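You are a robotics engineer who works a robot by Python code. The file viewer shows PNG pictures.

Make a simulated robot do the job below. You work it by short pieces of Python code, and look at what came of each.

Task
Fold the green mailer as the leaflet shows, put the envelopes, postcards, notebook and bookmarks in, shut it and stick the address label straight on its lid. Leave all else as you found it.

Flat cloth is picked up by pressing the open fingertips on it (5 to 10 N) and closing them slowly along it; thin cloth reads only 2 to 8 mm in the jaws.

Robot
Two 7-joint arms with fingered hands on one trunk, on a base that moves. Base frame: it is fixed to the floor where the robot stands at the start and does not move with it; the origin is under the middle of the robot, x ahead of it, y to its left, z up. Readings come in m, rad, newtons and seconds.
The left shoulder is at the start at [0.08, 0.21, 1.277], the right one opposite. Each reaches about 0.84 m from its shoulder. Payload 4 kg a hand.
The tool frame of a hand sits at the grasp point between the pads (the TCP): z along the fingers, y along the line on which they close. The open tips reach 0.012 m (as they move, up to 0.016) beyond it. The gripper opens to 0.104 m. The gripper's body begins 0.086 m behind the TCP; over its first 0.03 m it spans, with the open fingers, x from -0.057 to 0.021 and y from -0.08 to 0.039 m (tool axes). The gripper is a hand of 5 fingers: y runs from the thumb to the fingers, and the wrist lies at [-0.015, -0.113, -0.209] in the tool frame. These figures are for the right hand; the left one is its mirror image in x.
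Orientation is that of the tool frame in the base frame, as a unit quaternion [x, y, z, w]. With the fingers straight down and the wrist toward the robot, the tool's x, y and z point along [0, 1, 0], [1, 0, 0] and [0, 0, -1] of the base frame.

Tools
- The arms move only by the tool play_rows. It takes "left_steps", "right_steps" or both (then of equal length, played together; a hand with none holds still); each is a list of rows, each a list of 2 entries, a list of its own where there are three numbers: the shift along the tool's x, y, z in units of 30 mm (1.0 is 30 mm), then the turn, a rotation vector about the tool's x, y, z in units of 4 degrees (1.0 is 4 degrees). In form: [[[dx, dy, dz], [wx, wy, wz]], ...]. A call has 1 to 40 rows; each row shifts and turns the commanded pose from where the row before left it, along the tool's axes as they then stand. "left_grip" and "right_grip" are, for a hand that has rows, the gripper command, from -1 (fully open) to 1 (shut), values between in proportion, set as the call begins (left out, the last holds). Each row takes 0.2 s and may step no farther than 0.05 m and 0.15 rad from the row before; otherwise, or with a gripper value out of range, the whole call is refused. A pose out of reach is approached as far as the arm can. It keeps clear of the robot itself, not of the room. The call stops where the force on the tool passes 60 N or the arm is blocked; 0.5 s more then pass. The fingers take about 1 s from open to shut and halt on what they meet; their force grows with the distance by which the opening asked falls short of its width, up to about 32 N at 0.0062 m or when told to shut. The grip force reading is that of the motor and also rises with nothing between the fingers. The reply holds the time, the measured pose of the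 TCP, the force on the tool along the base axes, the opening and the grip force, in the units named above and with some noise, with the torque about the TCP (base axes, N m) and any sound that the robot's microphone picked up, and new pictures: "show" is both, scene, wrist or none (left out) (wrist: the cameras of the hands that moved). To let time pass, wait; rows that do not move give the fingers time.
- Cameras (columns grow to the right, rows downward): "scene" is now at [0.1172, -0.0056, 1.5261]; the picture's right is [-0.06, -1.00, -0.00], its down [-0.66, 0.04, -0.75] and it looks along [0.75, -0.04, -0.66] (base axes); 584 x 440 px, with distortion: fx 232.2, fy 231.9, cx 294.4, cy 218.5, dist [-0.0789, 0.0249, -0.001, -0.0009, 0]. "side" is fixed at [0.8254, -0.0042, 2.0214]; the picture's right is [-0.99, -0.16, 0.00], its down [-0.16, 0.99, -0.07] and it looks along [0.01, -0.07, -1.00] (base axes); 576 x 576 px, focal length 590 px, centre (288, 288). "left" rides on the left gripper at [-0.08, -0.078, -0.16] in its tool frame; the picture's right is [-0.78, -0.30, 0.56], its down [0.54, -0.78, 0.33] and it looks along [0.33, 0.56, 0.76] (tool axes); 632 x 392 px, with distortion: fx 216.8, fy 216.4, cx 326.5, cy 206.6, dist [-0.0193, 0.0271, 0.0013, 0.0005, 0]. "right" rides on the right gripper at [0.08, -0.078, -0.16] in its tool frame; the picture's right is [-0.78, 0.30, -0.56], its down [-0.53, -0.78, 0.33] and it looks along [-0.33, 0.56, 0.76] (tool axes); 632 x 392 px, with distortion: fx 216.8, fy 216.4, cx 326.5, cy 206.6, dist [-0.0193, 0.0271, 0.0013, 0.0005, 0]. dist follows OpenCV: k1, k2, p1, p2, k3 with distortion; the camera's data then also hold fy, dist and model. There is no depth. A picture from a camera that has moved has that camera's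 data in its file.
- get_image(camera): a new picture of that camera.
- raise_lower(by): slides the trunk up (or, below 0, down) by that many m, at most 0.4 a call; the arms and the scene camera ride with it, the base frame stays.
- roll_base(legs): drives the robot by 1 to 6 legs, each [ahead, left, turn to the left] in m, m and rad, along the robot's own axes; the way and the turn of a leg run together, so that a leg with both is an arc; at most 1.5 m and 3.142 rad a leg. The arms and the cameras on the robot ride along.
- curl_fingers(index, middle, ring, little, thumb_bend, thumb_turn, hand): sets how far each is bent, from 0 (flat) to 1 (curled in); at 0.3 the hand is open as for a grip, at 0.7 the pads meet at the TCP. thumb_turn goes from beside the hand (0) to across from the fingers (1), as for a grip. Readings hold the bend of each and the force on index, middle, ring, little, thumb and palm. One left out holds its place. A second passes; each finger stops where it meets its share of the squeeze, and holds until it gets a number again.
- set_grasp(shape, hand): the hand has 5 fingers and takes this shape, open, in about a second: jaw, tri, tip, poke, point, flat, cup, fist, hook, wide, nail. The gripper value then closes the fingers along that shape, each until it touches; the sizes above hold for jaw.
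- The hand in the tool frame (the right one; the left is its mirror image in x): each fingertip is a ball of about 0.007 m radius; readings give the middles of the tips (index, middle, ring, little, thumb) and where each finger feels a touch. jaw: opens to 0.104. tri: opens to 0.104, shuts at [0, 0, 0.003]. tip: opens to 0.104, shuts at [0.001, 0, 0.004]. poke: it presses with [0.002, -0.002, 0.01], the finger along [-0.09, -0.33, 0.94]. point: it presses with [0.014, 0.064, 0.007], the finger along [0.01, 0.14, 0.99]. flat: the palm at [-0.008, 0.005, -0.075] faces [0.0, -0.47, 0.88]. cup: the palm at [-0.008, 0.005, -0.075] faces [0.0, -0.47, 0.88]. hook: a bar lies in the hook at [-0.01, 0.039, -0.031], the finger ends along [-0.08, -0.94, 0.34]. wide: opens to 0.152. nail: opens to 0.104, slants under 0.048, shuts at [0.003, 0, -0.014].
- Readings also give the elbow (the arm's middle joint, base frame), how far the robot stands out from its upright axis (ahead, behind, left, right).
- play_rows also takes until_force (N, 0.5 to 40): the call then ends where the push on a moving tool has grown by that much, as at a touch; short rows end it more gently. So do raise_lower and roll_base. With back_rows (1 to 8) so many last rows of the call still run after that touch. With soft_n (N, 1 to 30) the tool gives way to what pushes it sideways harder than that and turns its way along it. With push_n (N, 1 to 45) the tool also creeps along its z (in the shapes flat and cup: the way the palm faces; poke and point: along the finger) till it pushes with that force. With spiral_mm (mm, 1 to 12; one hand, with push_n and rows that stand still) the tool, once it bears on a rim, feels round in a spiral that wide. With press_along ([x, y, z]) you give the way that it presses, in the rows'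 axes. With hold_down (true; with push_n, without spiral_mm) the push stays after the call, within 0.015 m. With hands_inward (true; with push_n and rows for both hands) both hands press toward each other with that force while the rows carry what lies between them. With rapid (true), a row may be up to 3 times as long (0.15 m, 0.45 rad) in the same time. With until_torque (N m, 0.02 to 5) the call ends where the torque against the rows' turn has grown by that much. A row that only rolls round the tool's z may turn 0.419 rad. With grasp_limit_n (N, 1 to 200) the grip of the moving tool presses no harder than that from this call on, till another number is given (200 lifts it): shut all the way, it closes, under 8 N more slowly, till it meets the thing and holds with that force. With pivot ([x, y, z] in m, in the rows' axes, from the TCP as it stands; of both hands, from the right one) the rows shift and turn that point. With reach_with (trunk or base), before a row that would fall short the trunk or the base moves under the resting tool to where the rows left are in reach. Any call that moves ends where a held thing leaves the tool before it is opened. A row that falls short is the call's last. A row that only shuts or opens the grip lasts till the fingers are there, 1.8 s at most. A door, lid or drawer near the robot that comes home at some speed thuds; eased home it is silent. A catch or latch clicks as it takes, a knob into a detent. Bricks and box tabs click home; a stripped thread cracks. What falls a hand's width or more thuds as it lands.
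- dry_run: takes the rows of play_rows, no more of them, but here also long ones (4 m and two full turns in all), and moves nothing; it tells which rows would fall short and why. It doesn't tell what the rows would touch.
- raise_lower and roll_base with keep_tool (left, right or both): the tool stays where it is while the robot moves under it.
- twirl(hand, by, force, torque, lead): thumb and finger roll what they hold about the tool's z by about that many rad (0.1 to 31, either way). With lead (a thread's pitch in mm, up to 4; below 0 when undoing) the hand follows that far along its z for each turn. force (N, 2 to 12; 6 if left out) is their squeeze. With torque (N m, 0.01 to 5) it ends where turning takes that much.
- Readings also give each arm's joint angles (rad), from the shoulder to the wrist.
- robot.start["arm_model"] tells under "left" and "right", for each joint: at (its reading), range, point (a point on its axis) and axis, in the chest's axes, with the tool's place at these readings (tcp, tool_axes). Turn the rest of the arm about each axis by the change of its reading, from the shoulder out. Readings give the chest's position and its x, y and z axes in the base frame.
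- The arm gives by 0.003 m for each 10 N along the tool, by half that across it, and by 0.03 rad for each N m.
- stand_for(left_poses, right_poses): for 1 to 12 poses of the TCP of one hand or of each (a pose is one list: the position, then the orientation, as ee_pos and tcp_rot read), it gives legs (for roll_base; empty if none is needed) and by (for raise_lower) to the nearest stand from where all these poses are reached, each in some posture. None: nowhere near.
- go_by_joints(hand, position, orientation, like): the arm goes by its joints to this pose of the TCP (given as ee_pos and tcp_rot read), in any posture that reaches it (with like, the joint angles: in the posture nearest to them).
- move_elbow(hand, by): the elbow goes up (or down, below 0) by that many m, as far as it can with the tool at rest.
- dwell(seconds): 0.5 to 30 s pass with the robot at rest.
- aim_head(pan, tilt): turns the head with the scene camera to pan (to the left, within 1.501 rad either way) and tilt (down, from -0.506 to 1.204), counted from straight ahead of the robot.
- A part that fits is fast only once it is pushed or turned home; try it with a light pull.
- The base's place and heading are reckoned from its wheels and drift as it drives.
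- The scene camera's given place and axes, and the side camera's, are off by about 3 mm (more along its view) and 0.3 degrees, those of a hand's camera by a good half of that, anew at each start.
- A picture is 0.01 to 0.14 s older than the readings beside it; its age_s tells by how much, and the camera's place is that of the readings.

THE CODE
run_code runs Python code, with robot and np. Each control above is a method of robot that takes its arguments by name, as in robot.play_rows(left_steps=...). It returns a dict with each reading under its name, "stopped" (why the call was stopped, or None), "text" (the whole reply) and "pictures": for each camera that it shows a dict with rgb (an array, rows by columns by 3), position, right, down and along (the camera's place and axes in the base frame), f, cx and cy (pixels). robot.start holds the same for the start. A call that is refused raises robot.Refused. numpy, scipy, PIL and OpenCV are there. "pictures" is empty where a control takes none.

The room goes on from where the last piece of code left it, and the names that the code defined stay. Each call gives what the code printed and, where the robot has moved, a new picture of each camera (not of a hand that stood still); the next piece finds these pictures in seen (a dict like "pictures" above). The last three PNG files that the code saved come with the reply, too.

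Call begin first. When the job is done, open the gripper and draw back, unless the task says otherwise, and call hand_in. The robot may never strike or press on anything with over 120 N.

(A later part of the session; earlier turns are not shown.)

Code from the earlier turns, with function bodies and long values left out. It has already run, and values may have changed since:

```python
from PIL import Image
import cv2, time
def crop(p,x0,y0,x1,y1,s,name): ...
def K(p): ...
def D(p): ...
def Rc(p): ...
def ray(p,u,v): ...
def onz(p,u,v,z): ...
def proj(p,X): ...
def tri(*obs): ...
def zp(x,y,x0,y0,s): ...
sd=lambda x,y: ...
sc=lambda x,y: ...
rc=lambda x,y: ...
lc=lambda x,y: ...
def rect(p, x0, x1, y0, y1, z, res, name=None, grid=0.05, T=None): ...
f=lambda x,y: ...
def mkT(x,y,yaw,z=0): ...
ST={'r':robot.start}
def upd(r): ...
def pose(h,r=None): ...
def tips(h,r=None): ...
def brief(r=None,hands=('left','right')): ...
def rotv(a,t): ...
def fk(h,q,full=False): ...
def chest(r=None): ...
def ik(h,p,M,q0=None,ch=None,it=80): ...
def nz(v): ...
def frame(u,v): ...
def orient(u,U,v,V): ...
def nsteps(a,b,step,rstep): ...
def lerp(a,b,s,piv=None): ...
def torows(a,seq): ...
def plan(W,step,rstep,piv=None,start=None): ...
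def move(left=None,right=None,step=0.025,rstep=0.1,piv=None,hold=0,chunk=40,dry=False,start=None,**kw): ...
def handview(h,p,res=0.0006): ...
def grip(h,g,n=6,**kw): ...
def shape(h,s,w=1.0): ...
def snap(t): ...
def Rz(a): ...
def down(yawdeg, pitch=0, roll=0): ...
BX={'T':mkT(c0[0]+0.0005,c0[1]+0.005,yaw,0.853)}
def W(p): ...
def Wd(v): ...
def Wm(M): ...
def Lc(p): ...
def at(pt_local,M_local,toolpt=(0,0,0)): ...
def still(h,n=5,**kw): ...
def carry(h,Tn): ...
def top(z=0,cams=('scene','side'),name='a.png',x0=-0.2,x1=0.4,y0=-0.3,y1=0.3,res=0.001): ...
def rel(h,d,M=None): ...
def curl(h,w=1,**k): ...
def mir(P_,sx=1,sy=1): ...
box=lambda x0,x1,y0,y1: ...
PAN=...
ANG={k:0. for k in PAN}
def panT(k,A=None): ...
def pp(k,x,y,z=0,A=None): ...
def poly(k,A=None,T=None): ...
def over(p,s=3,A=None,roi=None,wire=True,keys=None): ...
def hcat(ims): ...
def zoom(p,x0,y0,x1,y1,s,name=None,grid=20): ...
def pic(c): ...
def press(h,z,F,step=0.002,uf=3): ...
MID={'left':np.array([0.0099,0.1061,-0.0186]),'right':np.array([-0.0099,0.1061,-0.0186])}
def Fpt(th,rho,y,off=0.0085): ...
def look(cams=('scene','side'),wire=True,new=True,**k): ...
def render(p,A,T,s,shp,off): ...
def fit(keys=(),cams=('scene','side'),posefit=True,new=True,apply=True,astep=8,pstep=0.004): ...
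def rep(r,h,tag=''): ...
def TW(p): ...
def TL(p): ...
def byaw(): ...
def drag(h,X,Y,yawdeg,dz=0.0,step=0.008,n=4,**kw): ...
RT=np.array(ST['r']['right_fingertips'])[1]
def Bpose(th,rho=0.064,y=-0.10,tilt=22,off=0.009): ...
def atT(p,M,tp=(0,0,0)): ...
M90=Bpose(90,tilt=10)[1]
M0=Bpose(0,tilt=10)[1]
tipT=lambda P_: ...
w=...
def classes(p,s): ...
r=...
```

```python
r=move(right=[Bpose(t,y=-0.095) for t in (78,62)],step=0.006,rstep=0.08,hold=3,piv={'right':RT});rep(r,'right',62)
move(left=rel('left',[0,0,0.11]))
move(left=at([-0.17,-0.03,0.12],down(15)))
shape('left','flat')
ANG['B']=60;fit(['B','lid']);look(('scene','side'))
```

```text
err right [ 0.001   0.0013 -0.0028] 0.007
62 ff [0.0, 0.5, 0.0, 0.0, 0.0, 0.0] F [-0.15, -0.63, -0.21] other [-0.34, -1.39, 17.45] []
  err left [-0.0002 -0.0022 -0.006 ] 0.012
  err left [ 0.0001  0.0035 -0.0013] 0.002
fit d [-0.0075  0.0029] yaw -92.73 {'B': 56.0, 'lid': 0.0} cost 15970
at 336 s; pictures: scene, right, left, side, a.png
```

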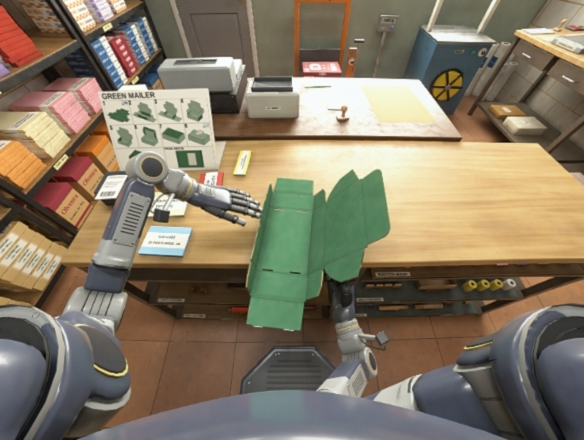

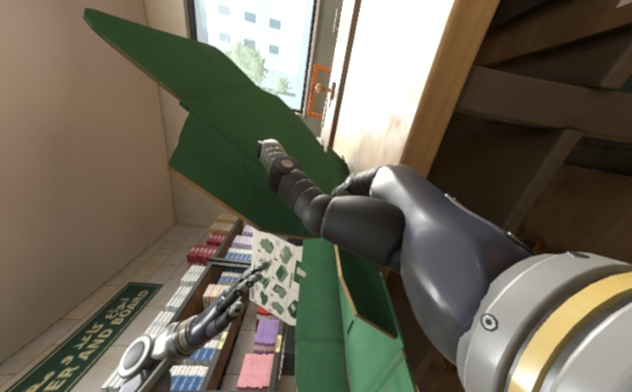

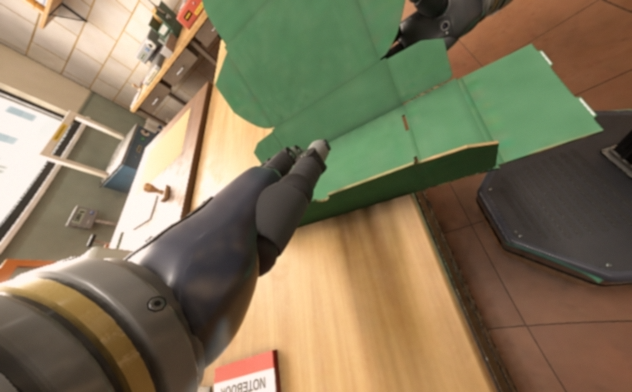

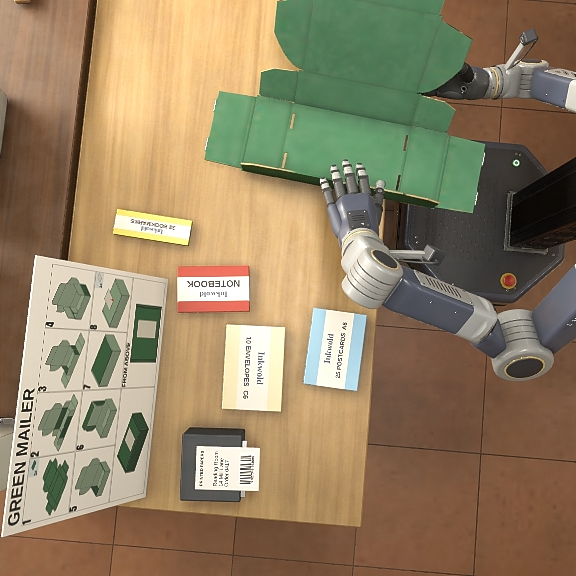

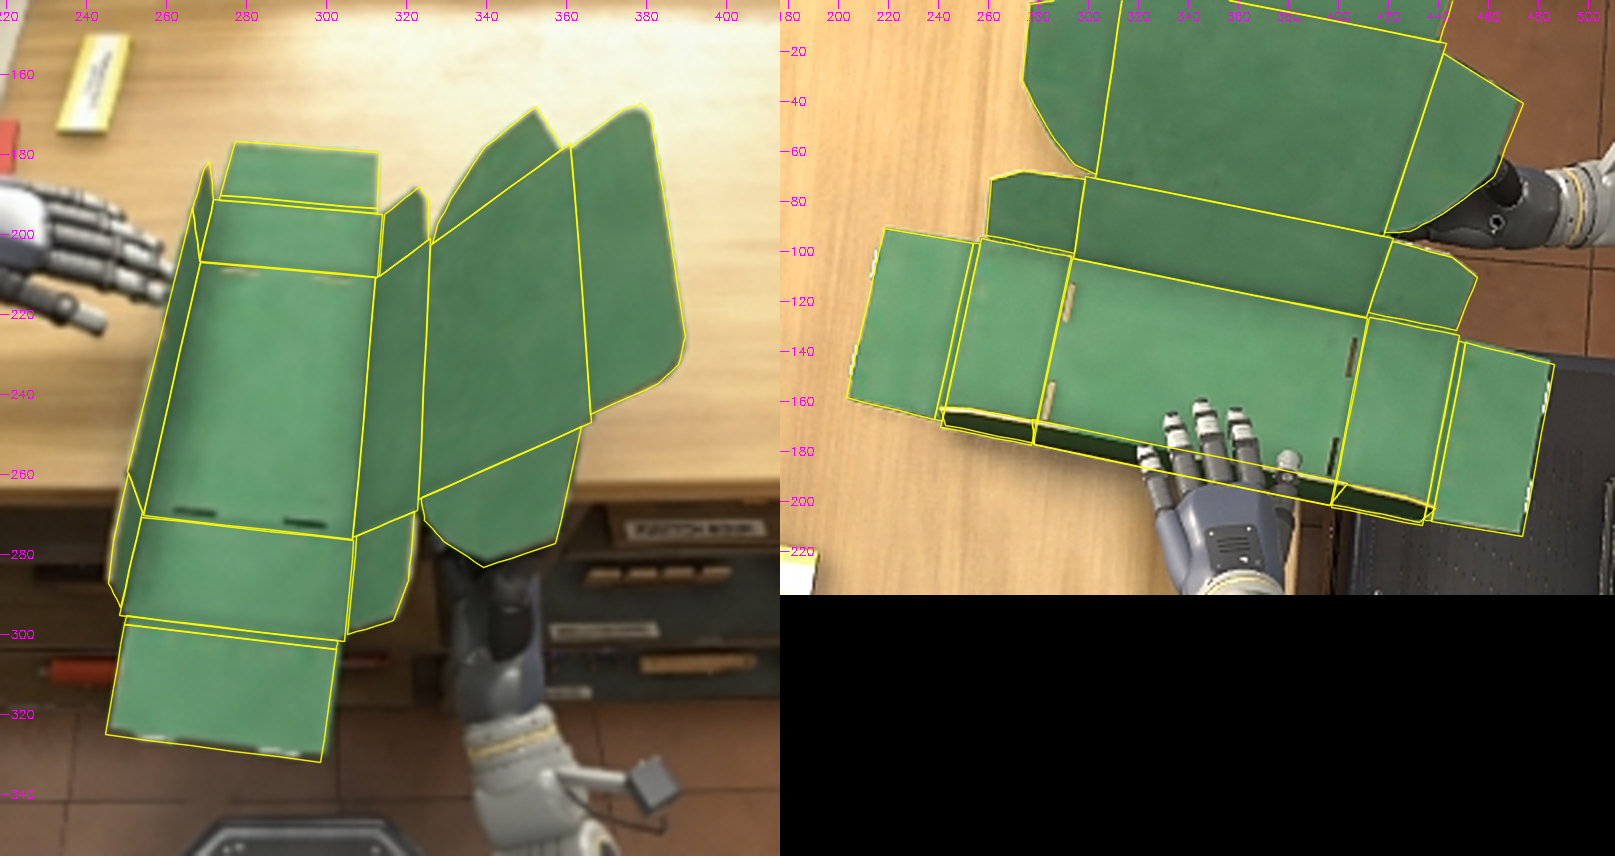

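```python
Ms=down(26,5)
move(left=[at([-0.11,-0.065,0.08],Ms,MID['left']),at([-0.105,-0.065,0.014],Ms,MID['left'])])
move(left=at([-0.0885,-0.065,0.012],Ms,MID['left']),step=0.005);print(Lc(tips('left')))
move(right=Bpose(56,y=-0.082,off=0.012),step=0.004,piv={'right':RT})
for th in (75,92,105):
    r=move(right=Bpose(th,y=-0.078),step=0.004,rstep=0.06,until_force=10,hold=3,piv={'right':RT});rep(r,'right',th);print(r['left_finger forces'])
ANG['B']=102;fit(['B','lid']);look(('scene','side','left'))
```

```text
[[-0.0888 -0.0858  0.0184]
 [-0.0888 -0.0617  0.0134]
 [-0.1061 -0.0459  0.0175]
 [-0.1368 -0.0365  0.0267]
 [-0.1125 -0.1303  0.0366]]
75 ff [0.6, 0.9, 0.0, 0.0, 0.0, 0.1] F [-0.02, -1.58, -0.16] other [0.25, 1.85, -0.15] []
[0.1, 1.5, 0.0, 0.0, 0.0, 0.0]
92 ff [2.6, 0.0, 0.0, 0.0, 0.1, 0.0] F [-0.69, -2.5, 0.35] other [0.18, 2.26, -0.41] []
[0.0, 2.7, 0.1, 0.0, 0.0, 0.0]
105 ff [2.3, 1.3, 0.0, 0.0, 0.0, 0.0] F [-0.33, -2.89, 0.62] other [0.36, 3.05, -1.33] []
[0.0, 3.5, 0.0, 0.0, 0.0, 0.1]
fit d [0.0009 0.002 ] yaw -93.02 {'B': 114.0, 'lid': -10.0} cost 20225
at 350 s; pictures: scene, right, left, side, a.png, b.png
```

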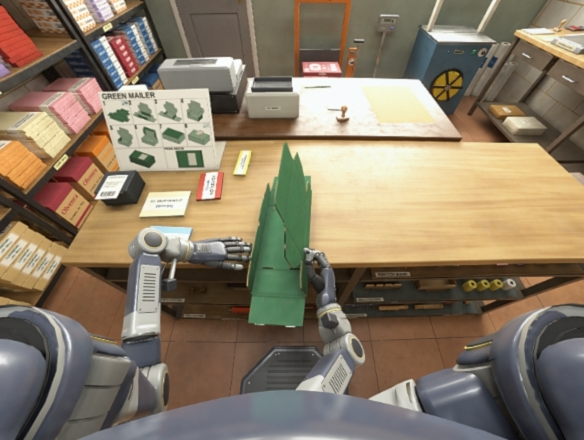

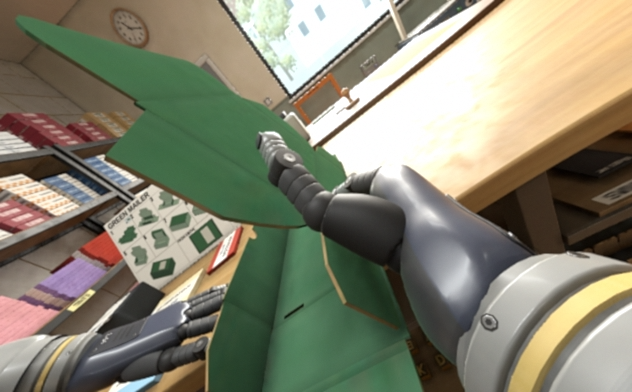

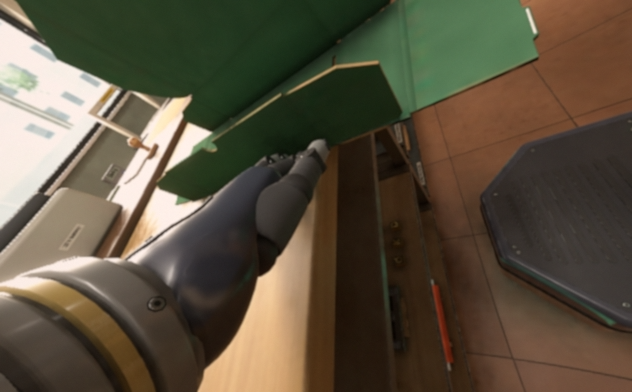

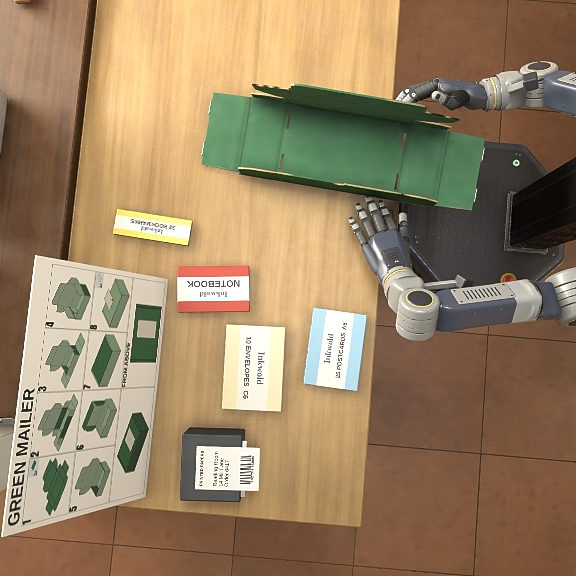

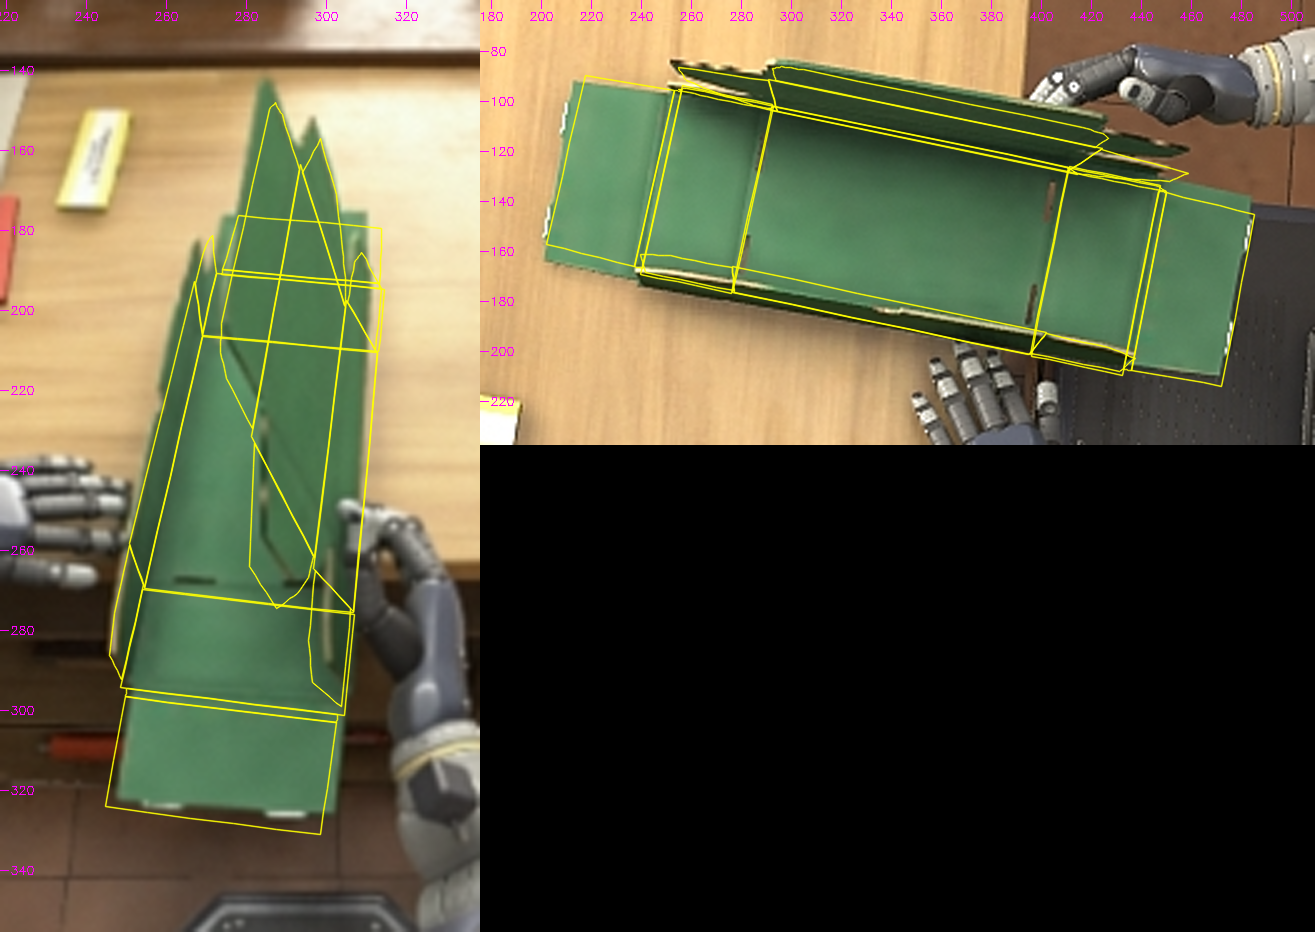

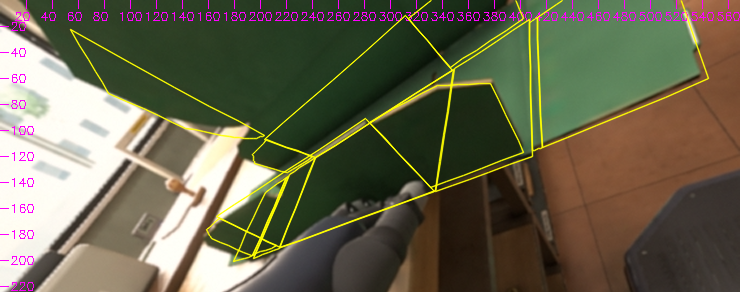

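```python
def panT(k,A=None):
    A={**ANG,**(A or {})};par,hp,d,_=PAN[k]
    if par is None: hp=(-0.078,0) if A[k]>=0 else (0.078,0);d=(1,0);T0_=np.eye(4)
    else: T0_=panT(par,A)
    ax=np.cross([d[0],d[1],0],[0,0,1]);Q=rotv(ax,np.radians(A[k]));hp=np.array([hp[0],hp[1],0]);T=np.eye(4);T[:3,:3]=Q;T[:3,3]=hp-Q@hp
    return T0_@T
ANG.update(B=95,lid=2,base=8)
fit(['base','B','lid','F'],astep=4);look(('scene','side'),new=False);print(Lc(tips('right')),ST['r'].get('right_touch'))
```

```text
fit d [-0.0031  0.0018] yaw -90.72 {'base': 10.0, 'B': 95.0, 'lid': 2.0, 'F': 100.0} cost 18975
[[ 0.0629 -0.0893  0.0793]
 [ 0.0696 -0.0849  0.0634]
 [ 0.0776 -0.0871  0.0479]
 [ 0.1028 -0.0873  0.0381]
 [ 0.0787 -0.1332  0.1615]] [[0.0057, 0.037, 0.0088], [-0.0154, 0.0439, 0.0119], None, None, None]
at 350 s; pictures: a.png
```

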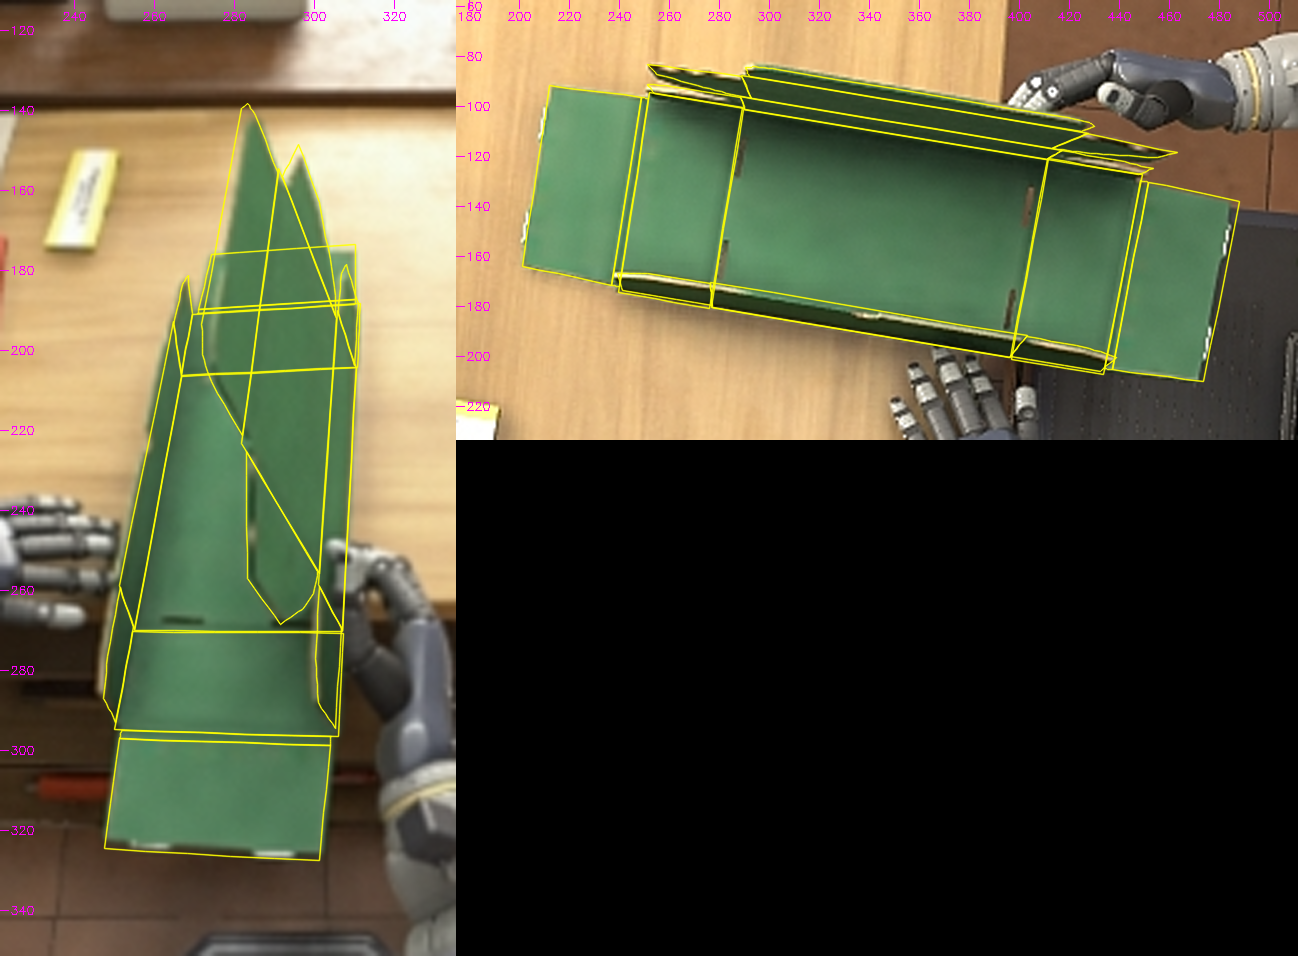

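```python
ANG['base']=0;ANG['F']=92
for th,rho in ((108,0.048),(120,0.048)):
    r=move(right=Bpose(th,rho=rho,y=-0.082),step=0.003,rstep=0.06,until_force=10,hold=3,piv={'right':RT});rep(r,'right',th);print(r['left_finger forces'])
ANG.update(B=116,lid=4,base=2)
fit(['base','B','lid','F'],astep=4);look(('scene','side','left'));print(Lc(tips('right')),ST['r'].get('right_touch'))
```

```text
err right [ 0.001   0.0016 -0.0025] 0.005
108 ff [2.0, 0.1, 0.1, 0.0, 0.0, 0.1] F [-0.35, -2.17, 0.23] other [0.36, 2.15, 0.45] []
[0.1, 1.7, 0.0, 0.1, 0.0, 0.0]
  err right [ 0.0004 -0.0021  0.0032] 0.01
120 ff [2.7, 0.1, 0.0, 0.1, 0.0, 0.1] F [0.23, -2.4, 1.01] other [-0.01, 2.43, 1.06] []
[0.0, 1.9, 0.0, 0.0, 0.0, 0.0]
fit d [-0.0015 -0.002 ] yaw -93.02 {'base': -2.0, 'B': 112.5, 'lid': 3.5, 'F': 96.5} cost 14286
[[ 0.0585 -0.0813  0.0608]
 [ 0.0669 -0.0775  0.0492]
 [ 0.0808 -0.0771  0.0357]
 [ 0.1076 -0.0752  0.0327]
 [ 0.0546 -0.1261  0.1474]] [[0.0075, 0.0371, 0.009], None, None, None, None]
at 355 s; pictures: scene, right, side, a.png, b.png
```

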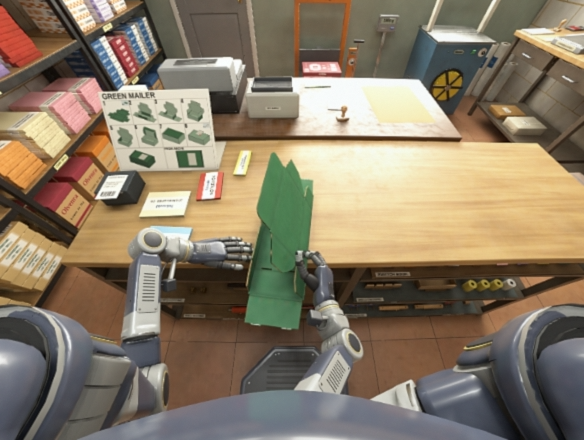

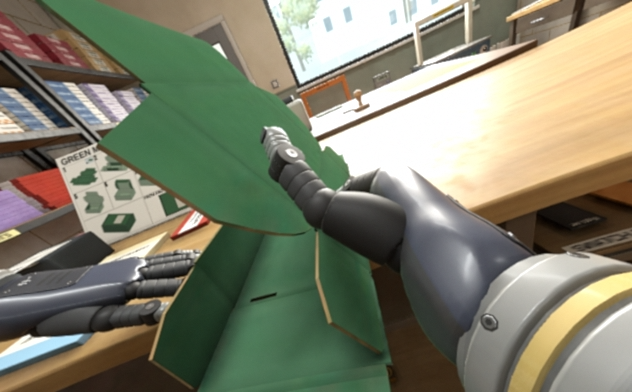

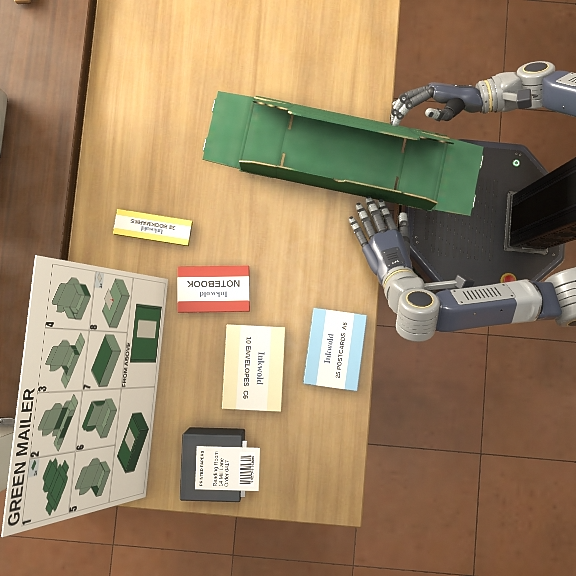

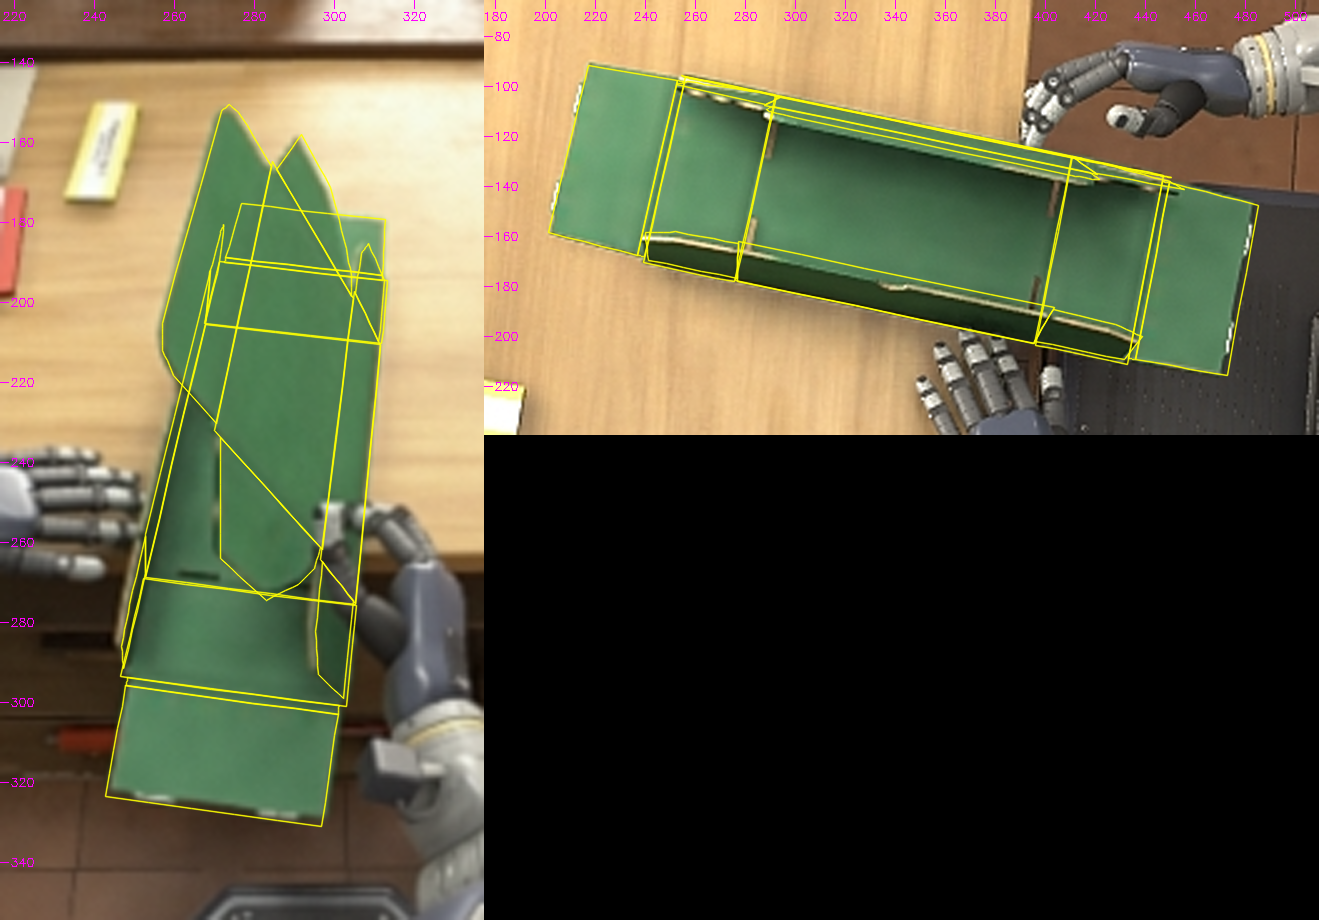

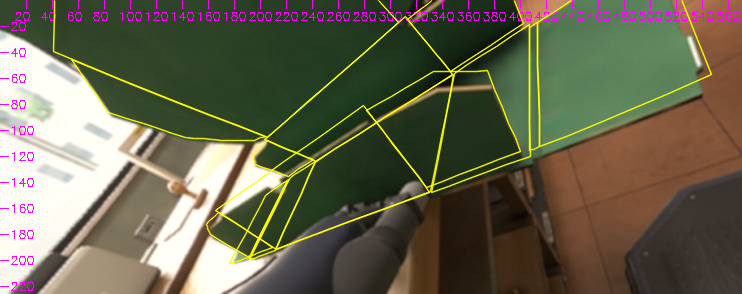

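```python
ANG.update(base=0,F=93)
r=move(right=Bpose(132,rho=0.048,y=-0.075),step=0.003,rstep=0.06,until_force=10,hold=3,piv={'right':RT});rep(r,'right',132)
ANG.update(B=125,lid=3);fit(['B','lid'],astep=4);look(('scene','side'));Image.open('a.png').save('c.png')
r=move(right=[Bpose(t,rho=0.055,y=-0.078) for t in (115,100,85,72)],step=0.005,rstep=0.08,hold=3,piv={'right':RT});rep(r,'right',72)
ANG.update(B=90,lid=0,F=90);fit(['B','lid'],astep=4);look(('scene','side'))
```

```text
err right [-0.0016 -0.0076  0.0047] 0.095
132 ff [1.5, 1.7, 0.1, 0.0, 0.0, 0.0] F None other None []
fit d [ 0.0021 -0.0019] yaw -93.59 {'B': 122.5, 'lid': 1.5} cost 14177
72 ff [0.0, 0.0, 0.0, 0.1, 0.0, 0.1] F [-0.23, -0.06, -0.02] other [0.1, -0.16, 0.3] []
fit d [ 0.0092 -0.0029] yaw -97.03 {'B': 90.0, 'lid': -4.0} cost 14349
at 360 s; pictures: scene, right, side, c.png, a.png
```

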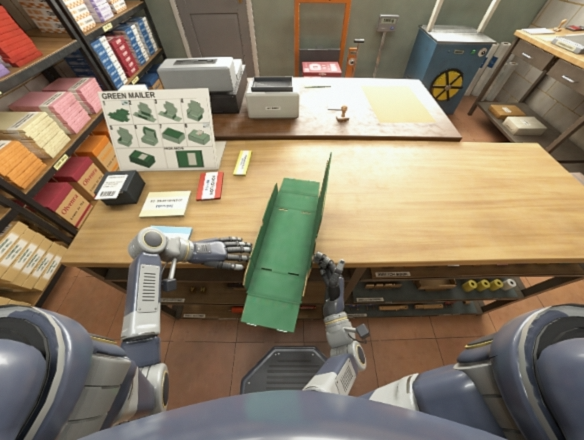

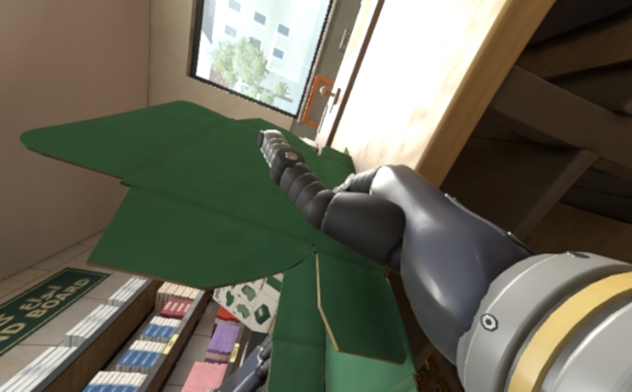

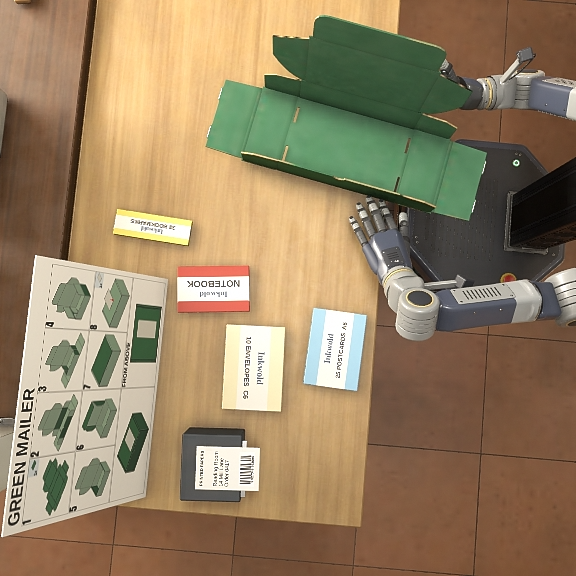

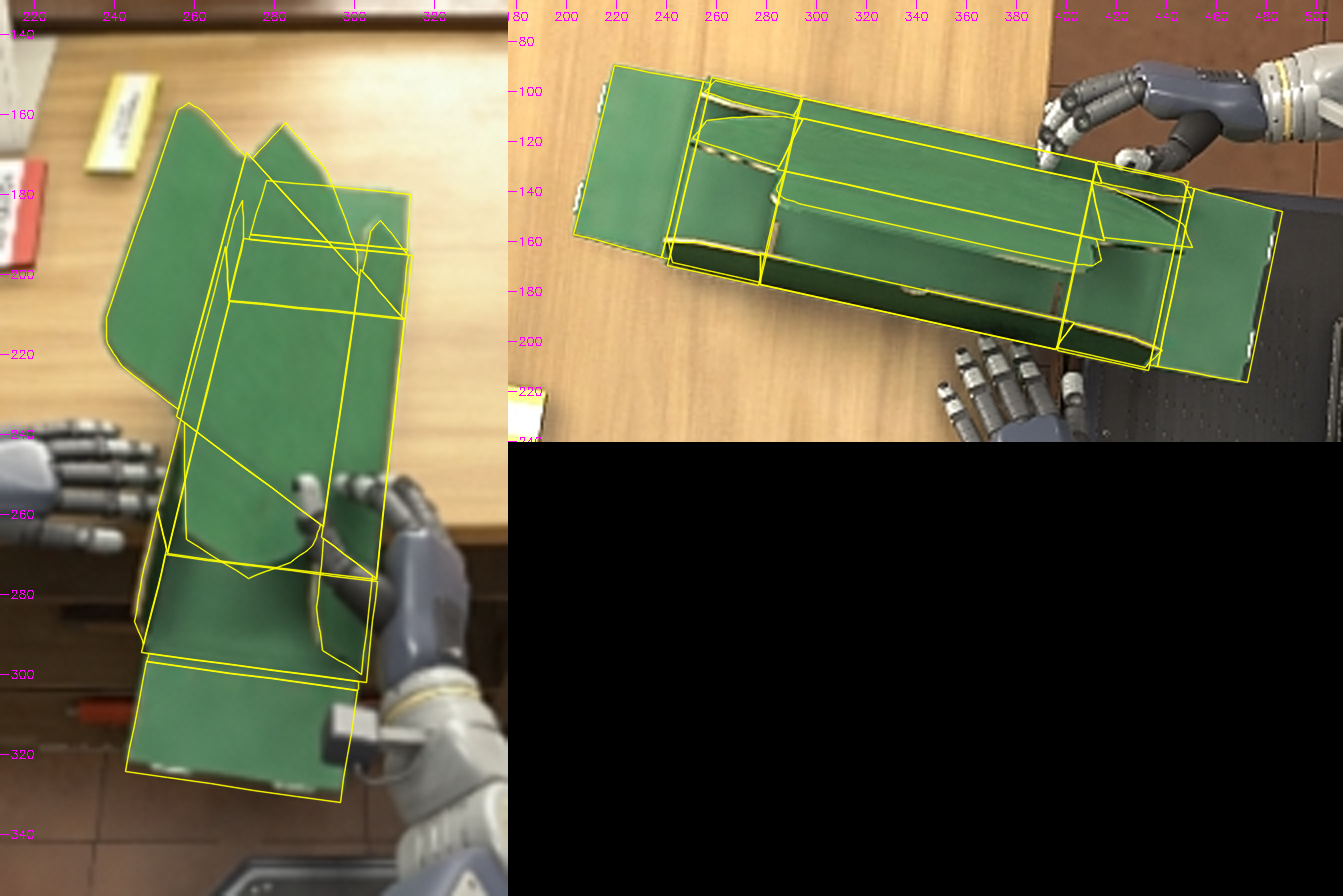

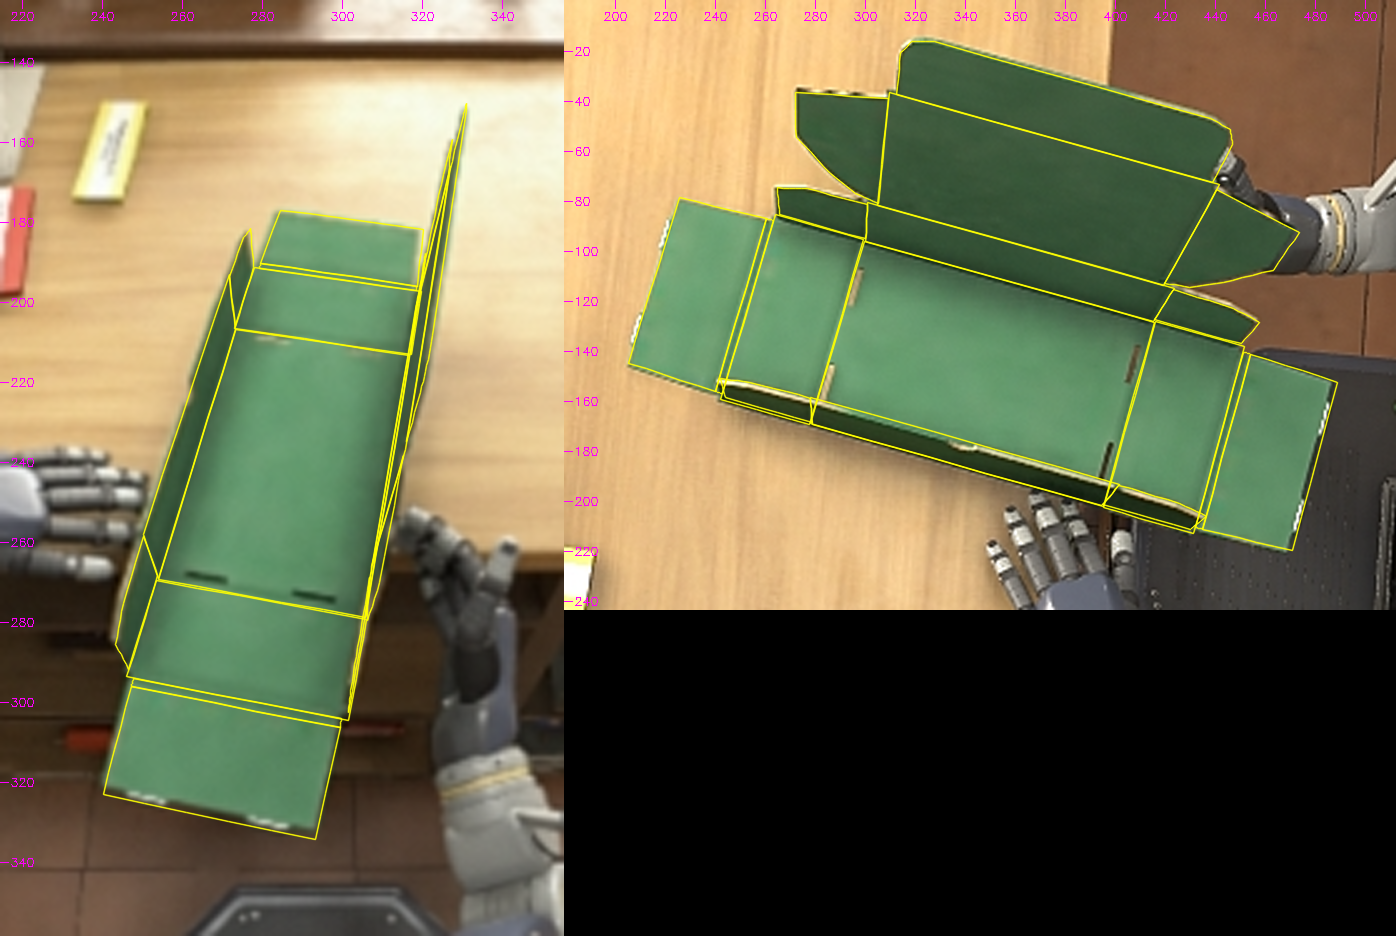

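```python
ANG.update(B=88,lid=-1)
move(right=[atT([-0.03,-0.2,0.07],Bpose(75)[1],RT),atT([0.02,-0.4,0.16],M90,RT),(TW([0.02,-0.38,0.2]),down(10))])
shape('right','jaw',0)
move(left=[at([-0.115,-0.065,0.03],Ms,MID['left']),at([-0.13,-0.03,0.13],Ms,MID['left'])])
move(left=at([-0.10,0.03,0.13],down(0)))
shape('left','jaw');grip('left',0.2,4)
fit(['B','lid'],astep=4)
move(left=[at([-0.079,0.03,0.12],down(0)),at([-0.079,0.03,0.04],down(0))])
r=grip('left',1,8,grasp_limit_n=20);brief();print(Lc(tips('left')))
fit([]);look()
```

```text
fit d [-0.0001  0.001 ] yaw -97.03 {'B': 88.0, 'lid': -1.0} cost 16254
t 383.4 stopped: None base [0.2788, -0.4307, 0.066] chest z 1.2798
  left pos [0.8036, -0.3079, 0.9033] F [-0.3, 0.2, -0.1] ff [11.7, 2.5, 2.9, 0.4, 17.4, 0.0] w 0.0003 q [0.41, 0.941, -1.007, 0.974, 1.388, -1.48, -1.414]
  right pos [0.7303, -0.8092, 1.0576] F [-0.5, -0.3, 0.1] ff [0.0, 0.0, 0.1, 0.0, 0.0, 0.0] w 0.1015 q [1.121, 0.641, -0.442, 1.888, 0.745, -1.848, -0.354]
  >> left_mean force: [-0.17, 0.1, -0.01]
  >> left_touch: [[-0.0065, -0.001, 0.0042], [0.0112, -0.0016, 0.0019], [0.0266, -0.0029, 0.0006], [0.0417, -0.0036, -0.0112], [-0.0004, -0.0047, 0.0026]]
  >> right_mean force: [0.03, 0.13, -0.19]
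  >> left joints allow a turn about the tool's z of: [1.222, -3.142]
[[-0.0761  0.0241  0.037 ]
 [-0.0763  0.042   0.0397]
 [-0.078   0.0579  0.0416]
 [-0.0787  0.073   0.0541]
 [-0.0887  0.0293  0.0387]]
fit d [0.0031 0.0034] yaw -94.16 {} cost 22242
at 383 s; pictures: scene, right, left, side, a.png
```

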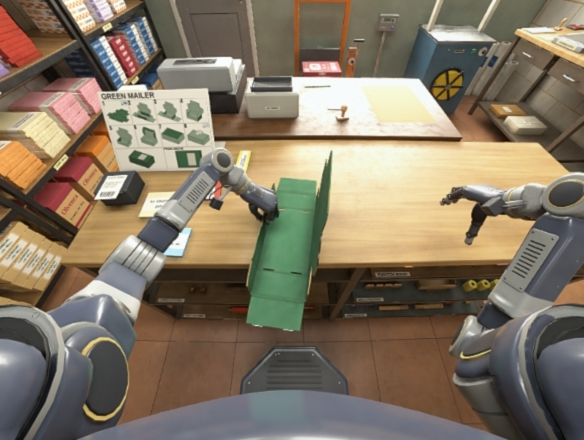

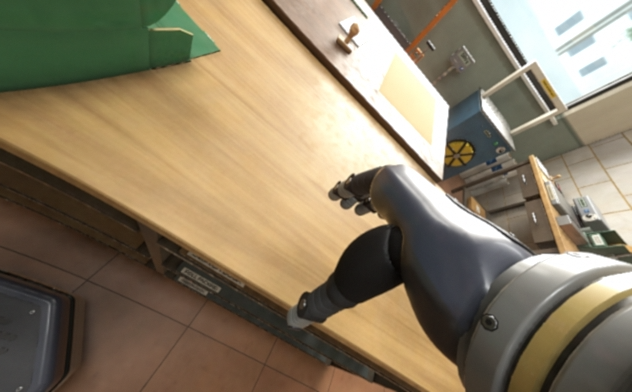

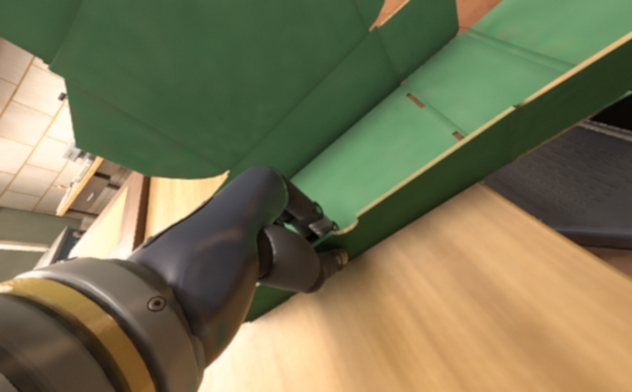

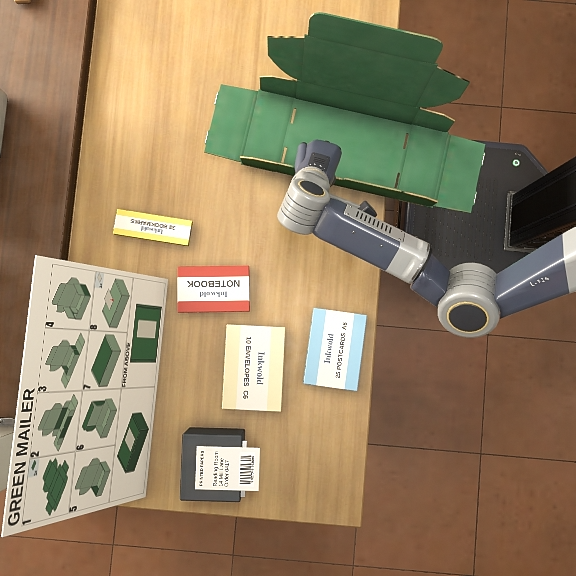

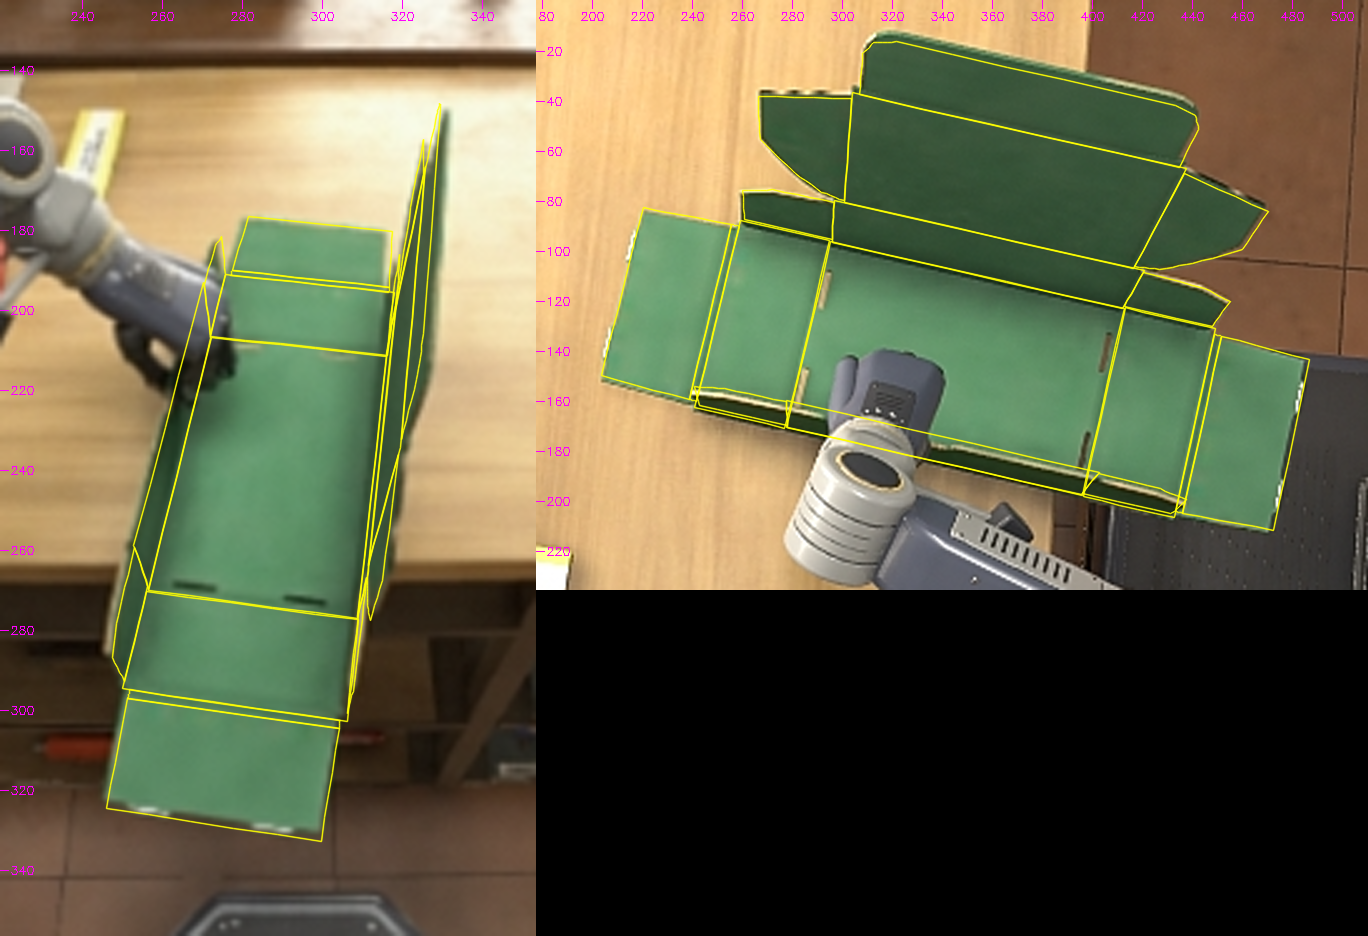

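```python
r=drag('left',0.09,-0.01,-80,n=2)
r=drag('left',0.085,-0.01,-40);brief(hands=['left'])
r=drag('left',0.065,-0.005,0)
fit([],pstep=0.008);print(TL(BX['T'][:3,3]))
r=drag('left',0.052,0.005,4.5,n=2);brief(hands=['left'])
r=grip('left',0.35,5)
move(left=rel('left',[0,0,0.08]))
move(left=(TW([0.0,0.33,0.2]),down(-10)))
fit(['B','lid'],pstep=0.004,astep=4);look();print(TL(BX['T'][:3,3]))
```

```text
err left [-0.0017 -0.0024  0.0016] 0.009
t 390.1 stopped: None base [0.2788, -0.4307, 0.066] chest z 1.2779
  left pos [0.723, -0.3604, 0.9042] F [0.4, 0.8, 2.0] ff [11.8, 2.4, 3.8, 0.4, 17.5, 0.0] w 0.0003 q [0.726, 0.403, -1.204, 1.772, 0.545, -1.267, -0.222]
  >> left_touch: [[-0.0037, -0.0013, 0.0037], [0.0083, -0.0008, 0.0024], [0.0281, -0.0033, 0.0004], [0.0443, -0.0051, -0.0126], [0.0003, -0.0052, 0.0021]]
  >> left joints allow a turn about the tool's z of: [3.142, -1.745]
fit d [ 0.    -0.002] yaw 1.15 {} cost 52032
[ 0.0649 -0.007   0.002 ]
t 396.3 stopped: None base [0.2788, -0.4307, 0.066] chest z 1.2778
  left pos [0.6524, -0.396, 0.9043] F [-0.5, -1.2, 3.8] ff [10.4, 2.3, 2.8, 1.2, 16.5, 0.1] w 0.0003 q [0.569, -0.002, -1.335, 1.97, -0.407, -1.452, 0.654]
  >> left_touch: [[-0.0082, -0.0018, 0.0051], [0.011, -0.0012, 0.003], [0.0269, -0.0015, 0.0004], [0.0421, -0.0042, -0.0117], [-0.0005, -0.005, 0.0025]]
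  >> left joints allow a turn about the tool's z of: [4.363, -0.698]
fit d [-0.0052 -0.0026] yaw 1.21 {'B': 84.5, 'lid': -4.5} cost 22509
[0.0468 0.0024 0.002 ]
at 403 s; pictures: scene, left, side, a.png
```

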